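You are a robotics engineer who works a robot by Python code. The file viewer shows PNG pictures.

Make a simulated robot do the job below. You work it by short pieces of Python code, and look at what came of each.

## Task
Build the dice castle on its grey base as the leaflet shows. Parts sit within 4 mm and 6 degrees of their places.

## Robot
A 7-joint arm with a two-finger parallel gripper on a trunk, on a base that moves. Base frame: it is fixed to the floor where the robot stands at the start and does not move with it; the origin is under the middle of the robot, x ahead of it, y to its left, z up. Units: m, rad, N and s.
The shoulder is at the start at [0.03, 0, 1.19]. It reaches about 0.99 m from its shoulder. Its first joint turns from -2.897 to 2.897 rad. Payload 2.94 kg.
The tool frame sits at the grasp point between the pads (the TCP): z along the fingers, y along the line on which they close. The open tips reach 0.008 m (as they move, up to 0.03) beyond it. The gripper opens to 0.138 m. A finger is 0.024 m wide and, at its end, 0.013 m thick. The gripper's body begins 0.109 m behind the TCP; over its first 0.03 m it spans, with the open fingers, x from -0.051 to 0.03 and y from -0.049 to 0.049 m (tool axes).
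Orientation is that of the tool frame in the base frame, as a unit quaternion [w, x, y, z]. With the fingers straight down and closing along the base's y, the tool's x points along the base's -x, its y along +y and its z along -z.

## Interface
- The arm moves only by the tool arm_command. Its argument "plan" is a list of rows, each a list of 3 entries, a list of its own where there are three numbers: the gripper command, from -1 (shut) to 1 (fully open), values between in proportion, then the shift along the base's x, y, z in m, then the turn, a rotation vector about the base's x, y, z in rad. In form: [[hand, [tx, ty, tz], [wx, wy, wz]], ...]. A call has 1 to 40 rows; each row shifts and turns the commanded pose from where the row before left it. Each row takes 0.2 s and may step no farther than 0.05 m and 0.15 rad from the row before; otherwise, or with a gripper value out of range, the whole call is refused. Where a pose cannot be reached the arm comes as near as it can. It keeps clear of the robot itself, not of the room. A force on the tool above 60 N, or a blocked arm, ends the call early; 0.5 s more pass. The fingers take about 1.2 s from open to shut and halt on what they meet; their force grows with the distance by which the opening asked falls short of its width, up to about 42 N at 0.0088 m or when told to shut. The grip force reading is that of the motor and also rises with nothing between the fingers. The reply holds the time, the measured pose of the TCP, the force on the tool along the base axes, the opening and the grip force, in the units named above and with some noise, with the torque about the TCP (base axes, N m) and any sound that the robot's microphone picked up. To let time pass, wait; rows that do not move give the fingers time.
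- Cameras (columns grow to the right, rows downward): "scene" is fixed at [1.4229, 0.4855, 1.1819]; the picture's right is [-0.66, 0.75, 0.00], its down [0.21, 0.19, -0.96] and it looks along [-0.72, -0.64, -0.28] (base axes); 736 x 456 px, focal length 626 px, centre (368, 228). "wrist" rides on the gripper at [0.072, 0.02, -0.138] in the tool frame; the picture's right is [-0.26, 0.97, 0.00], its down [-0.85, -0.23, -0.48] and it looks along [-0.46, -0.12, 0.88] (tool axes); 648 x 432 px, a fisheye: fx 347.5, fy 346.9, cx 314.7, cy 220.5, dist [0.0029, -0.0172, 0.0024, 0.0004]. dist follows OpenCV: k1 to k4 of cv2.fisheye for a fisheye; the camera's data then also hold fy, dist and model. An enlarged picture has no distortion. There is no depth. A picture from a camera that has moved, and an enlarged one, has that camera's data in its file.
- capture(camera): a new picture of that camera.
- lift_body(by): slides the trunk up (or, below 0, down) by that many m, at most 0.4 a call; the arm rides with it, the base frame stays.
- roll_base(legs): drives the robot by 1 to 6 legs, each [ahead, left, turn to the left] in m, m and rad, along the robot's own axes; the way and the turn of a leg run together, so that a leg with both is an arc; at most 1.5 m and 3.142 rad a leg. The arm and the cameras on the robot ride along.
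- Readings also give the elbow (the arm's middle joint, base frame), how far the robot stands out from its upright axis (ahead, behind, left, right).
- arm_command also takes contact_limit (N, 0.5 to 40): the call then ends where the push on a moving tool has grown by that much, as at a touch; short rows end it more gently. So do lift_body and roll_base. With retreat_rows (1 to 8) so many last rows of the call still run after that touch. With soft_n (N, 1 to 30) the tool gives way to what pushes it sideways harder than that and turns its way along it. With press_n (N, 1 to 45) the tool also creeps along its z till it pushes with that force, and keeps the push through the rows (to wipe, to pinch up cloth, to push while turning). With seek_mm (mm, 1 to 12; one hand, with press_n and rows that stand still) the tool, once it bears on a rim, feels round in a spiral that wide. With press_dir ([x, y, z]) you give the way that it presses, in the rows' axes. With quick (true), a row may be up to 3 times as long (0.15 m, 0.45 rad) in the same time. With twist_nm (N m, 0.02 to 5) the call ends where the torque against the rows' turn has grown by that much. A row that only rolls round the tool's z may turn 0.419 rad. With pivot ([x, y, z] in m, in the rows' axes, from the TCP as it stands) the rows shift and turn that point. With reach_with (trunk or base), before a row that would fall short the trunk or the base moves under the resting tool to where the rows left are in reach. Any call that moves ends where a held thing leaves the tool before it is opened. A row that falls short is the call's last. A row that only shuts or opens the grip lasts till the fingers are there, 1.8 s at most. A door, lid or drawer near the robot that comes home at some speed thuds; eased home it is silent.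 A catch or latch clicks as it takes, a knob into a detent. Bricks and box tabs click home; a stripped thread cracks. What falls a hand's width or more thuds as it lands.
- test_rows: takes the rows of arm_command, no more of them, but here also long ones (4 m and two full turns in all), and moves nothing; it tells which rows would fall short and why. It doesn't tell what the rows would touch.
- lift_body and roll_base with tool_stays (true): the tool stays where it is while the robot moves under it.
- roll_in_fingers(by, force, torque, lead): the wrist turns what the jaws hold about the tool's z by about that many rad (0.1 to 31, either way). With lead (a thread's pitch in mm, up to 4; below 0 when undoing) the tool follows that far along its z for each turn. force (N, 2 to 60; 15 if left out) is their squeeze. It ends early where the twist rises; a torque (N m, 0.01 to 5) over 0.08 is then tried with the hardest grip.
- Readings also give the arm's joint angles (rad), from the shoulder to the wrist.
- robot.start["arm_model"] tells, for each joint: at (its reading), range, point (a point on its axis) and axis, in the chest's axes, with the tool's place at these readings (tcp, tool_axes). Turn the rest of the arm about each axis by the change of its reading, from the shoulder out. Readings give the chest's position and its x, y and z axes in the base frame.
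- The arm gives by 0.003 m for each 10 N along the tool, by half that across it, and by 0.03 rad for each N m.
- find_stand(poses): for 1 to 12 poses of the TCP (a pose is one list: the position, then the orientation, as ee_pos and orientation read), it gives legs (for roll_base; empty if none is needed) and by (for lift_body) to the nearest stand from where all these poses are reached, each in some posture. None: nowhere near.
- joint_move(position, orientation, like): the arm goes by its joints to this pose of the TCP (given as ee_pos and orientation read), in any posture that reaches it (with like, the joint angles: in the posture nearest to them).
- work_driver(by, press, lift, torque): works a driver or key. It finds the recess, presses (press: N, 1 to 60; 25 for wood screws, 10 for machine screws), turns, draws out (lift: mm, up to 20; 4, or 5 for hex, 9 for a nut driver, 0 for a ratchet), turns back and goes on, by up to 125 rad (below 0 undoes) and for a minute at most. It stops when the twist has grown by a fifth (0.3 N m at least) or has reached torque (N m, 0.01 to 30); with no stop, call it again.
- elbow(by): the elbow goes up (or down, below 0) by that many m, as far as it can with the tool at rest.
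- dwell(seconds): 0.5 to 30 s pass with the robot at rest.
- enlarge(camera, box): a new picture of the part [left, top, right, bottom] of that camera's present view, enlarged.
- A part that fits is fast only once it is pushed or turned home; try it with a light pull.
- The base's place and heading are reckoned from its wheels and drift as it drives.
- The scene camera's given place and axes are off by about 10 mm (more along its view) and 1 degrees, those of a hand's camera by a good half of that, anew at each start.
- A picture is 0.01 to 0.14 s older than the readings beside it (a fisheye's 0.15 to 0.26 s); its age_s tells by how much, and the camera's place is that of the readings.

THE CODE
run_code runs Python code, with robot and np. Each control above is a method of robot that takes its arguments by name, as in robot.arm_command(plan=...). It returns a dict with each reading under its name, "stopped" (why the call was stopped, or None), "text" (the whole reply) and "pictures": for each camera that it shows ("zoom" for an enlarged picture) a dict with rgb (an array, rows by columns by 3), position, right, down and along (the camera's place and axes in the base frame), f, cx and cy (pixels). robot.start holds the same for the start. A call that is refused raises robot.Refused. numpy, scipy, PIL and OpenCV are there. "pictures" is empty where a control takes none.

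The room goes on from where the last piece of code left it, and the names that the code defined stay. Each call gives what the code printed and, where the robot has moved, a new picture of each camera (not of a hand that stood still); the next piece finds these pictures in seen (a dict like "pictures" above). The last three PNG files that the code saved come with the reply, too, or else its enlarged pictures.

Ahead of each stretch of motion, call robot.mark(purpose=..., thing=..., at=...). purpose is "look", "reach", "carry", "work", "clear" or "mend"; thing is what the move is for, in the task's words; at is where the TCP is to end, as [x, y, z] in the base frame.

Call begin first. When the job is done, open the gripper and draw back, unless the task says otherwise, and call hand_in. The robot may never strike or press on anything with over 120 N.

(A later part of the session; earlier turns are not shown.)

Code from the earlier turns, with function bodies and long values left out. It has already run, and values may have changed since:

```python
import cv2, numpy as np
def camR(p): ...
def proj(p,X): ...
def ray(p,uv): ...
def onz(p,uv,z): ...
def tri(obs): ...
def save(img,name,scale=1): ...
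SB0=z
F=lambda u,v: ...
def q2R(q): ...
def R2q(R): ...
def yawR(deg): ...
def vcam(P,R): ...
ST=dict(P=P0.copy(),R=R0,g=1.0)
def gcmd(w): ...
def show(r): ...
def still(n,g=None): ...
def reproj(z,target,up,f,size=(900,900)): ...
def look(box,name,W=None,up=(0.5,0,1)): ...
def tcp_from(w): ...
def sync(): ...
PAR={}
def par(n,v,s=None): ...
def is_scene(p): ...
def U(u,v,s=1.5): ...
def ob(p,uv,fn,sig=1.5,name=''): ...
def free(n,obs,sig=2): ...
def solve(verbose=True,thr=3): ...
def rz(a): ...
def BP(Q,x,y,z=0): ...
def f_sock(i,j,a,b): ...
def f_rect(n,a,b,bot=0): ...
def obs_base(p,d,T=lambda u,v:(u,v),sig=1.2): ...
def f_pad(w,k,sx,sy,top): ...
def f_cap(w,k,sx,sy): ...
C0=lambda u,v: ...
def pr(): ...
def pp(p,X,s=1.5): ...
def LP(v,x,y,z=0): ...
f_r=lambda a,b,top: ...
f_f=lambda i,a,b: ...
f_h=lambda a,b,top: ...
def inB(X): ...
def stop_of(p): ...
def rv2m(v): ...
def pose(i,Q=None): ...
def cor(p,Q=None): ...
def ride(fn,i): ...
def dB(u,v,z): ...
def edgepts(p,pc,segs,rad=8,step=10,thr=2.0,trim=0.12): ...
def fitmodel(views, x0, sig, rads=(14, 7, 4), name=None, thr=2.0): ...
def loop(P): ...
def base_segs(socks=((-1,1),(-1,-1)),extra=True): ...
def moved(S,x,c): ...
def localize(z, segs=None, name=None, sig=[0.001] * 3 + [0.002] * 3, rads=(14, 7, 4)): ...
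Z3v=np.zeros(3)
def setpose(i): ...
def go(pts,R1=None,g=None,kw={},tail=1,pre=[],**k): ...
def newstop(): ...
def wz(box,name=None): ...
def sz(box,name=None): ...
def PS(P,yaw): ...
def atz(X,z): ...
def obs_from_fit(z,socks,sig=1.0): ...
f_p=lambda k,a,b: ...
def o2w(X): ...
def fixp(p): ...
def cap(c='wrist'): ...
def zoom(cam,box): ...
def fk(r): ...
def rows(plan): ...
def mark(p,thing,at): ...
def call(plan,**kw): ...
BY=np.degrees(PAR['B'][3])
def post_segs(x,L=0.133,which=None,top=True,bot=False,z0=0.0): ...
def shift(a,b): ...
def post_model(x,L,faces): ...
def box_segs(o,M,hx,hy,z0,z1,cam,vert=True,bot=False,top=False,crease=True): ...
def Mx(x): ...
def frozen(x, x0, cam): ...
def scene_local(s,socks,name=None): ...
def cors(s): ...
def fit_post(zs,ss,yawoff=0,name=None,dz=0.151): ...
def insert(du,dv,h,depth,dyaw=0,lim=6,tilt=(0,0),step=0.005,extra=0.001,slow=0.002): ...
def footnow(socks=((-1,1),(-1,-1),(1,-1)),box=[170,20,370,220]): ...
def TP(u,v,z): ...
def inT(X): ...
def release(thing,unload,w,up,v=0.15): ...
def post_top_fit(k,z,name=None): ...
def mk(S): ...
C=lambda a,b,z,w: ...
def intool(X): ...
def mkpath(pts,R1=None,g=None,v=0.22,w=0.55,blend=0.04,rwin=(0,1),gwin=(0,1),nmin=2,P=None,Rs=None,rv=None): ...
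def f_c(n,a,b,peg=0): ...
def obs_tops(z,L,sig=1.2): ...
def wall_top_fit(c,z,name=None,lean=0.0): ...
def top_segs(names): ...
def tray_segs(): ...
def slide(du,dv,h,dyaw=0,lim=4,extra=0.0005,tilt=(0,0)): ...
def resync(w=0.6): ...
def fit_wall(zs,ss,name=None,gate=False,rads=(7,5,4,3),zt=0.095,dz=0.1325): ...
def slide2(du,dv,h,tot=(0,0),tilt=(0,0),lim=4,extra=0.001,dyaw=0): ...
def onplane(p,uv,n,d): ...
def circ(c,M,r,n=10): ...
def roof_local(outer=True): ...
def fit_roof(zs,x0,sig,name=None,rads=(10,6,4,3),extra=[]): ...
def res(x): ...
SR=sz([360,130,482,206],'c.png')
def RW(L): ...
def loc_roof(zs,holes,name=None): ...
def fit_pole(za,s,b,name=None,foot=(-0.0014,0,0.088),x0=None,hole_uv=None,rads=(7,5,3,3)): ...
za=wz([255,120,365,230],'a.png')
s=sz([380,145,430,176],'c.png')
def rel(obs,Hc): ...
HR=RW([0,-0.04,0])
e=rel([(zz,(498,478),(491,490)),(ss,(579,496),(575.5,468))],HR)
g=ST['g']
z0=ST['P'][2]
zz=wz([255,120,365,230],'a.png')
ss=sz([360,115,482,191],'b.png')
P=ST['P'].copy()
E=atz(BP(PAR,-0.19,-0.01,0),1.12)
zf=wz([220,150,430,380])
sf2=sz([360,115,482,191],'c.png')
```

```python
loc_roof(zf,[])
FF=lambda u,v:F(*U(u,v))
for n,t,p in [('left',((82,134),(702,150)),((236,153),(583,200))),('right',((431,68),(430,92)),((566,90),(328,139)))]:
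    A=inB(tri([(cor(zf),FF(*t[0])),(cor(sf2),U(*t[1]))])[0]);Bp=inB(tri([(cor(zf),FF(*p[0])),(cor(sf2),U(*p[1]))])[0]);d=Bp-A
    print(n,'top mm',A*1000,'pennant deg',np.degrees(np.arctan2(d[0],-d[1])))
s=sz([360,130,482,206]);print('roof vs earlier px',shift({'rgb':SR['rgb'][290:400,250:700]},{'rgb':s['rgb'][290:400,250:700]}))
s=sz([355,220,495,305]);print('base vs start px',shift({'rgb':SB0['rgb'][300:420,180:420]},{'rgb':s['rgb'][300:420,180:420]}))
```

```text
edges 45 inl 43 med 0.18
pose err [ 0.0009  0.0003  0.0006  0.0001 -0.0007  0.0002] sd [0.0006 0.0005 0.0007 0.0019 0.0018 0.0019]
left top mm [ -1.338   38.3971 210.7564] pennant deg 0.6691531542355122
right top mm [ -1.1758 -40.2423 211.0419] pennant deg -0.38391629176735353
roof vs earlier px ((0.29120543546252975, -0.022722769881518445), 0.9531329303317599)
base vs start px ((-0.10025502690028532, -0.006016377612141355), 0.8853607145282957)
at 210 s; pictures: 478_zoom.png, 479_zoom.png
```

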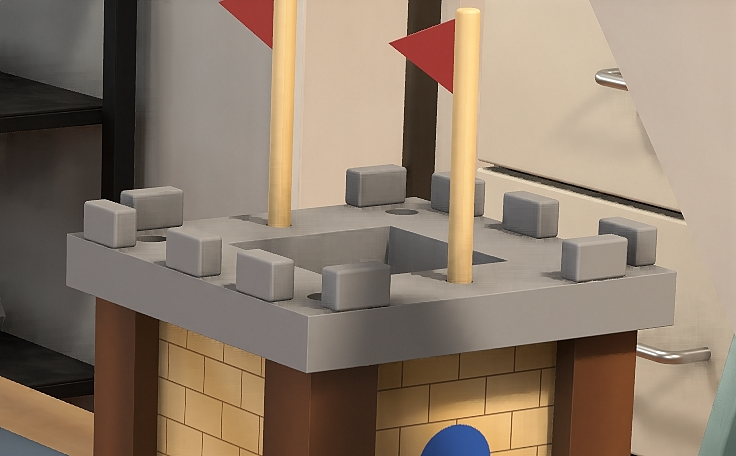

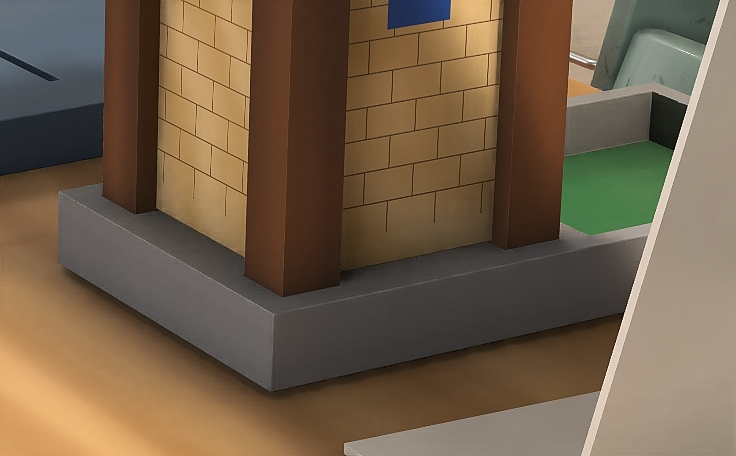

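Request:
hand_in()

```text
Handed in.
```

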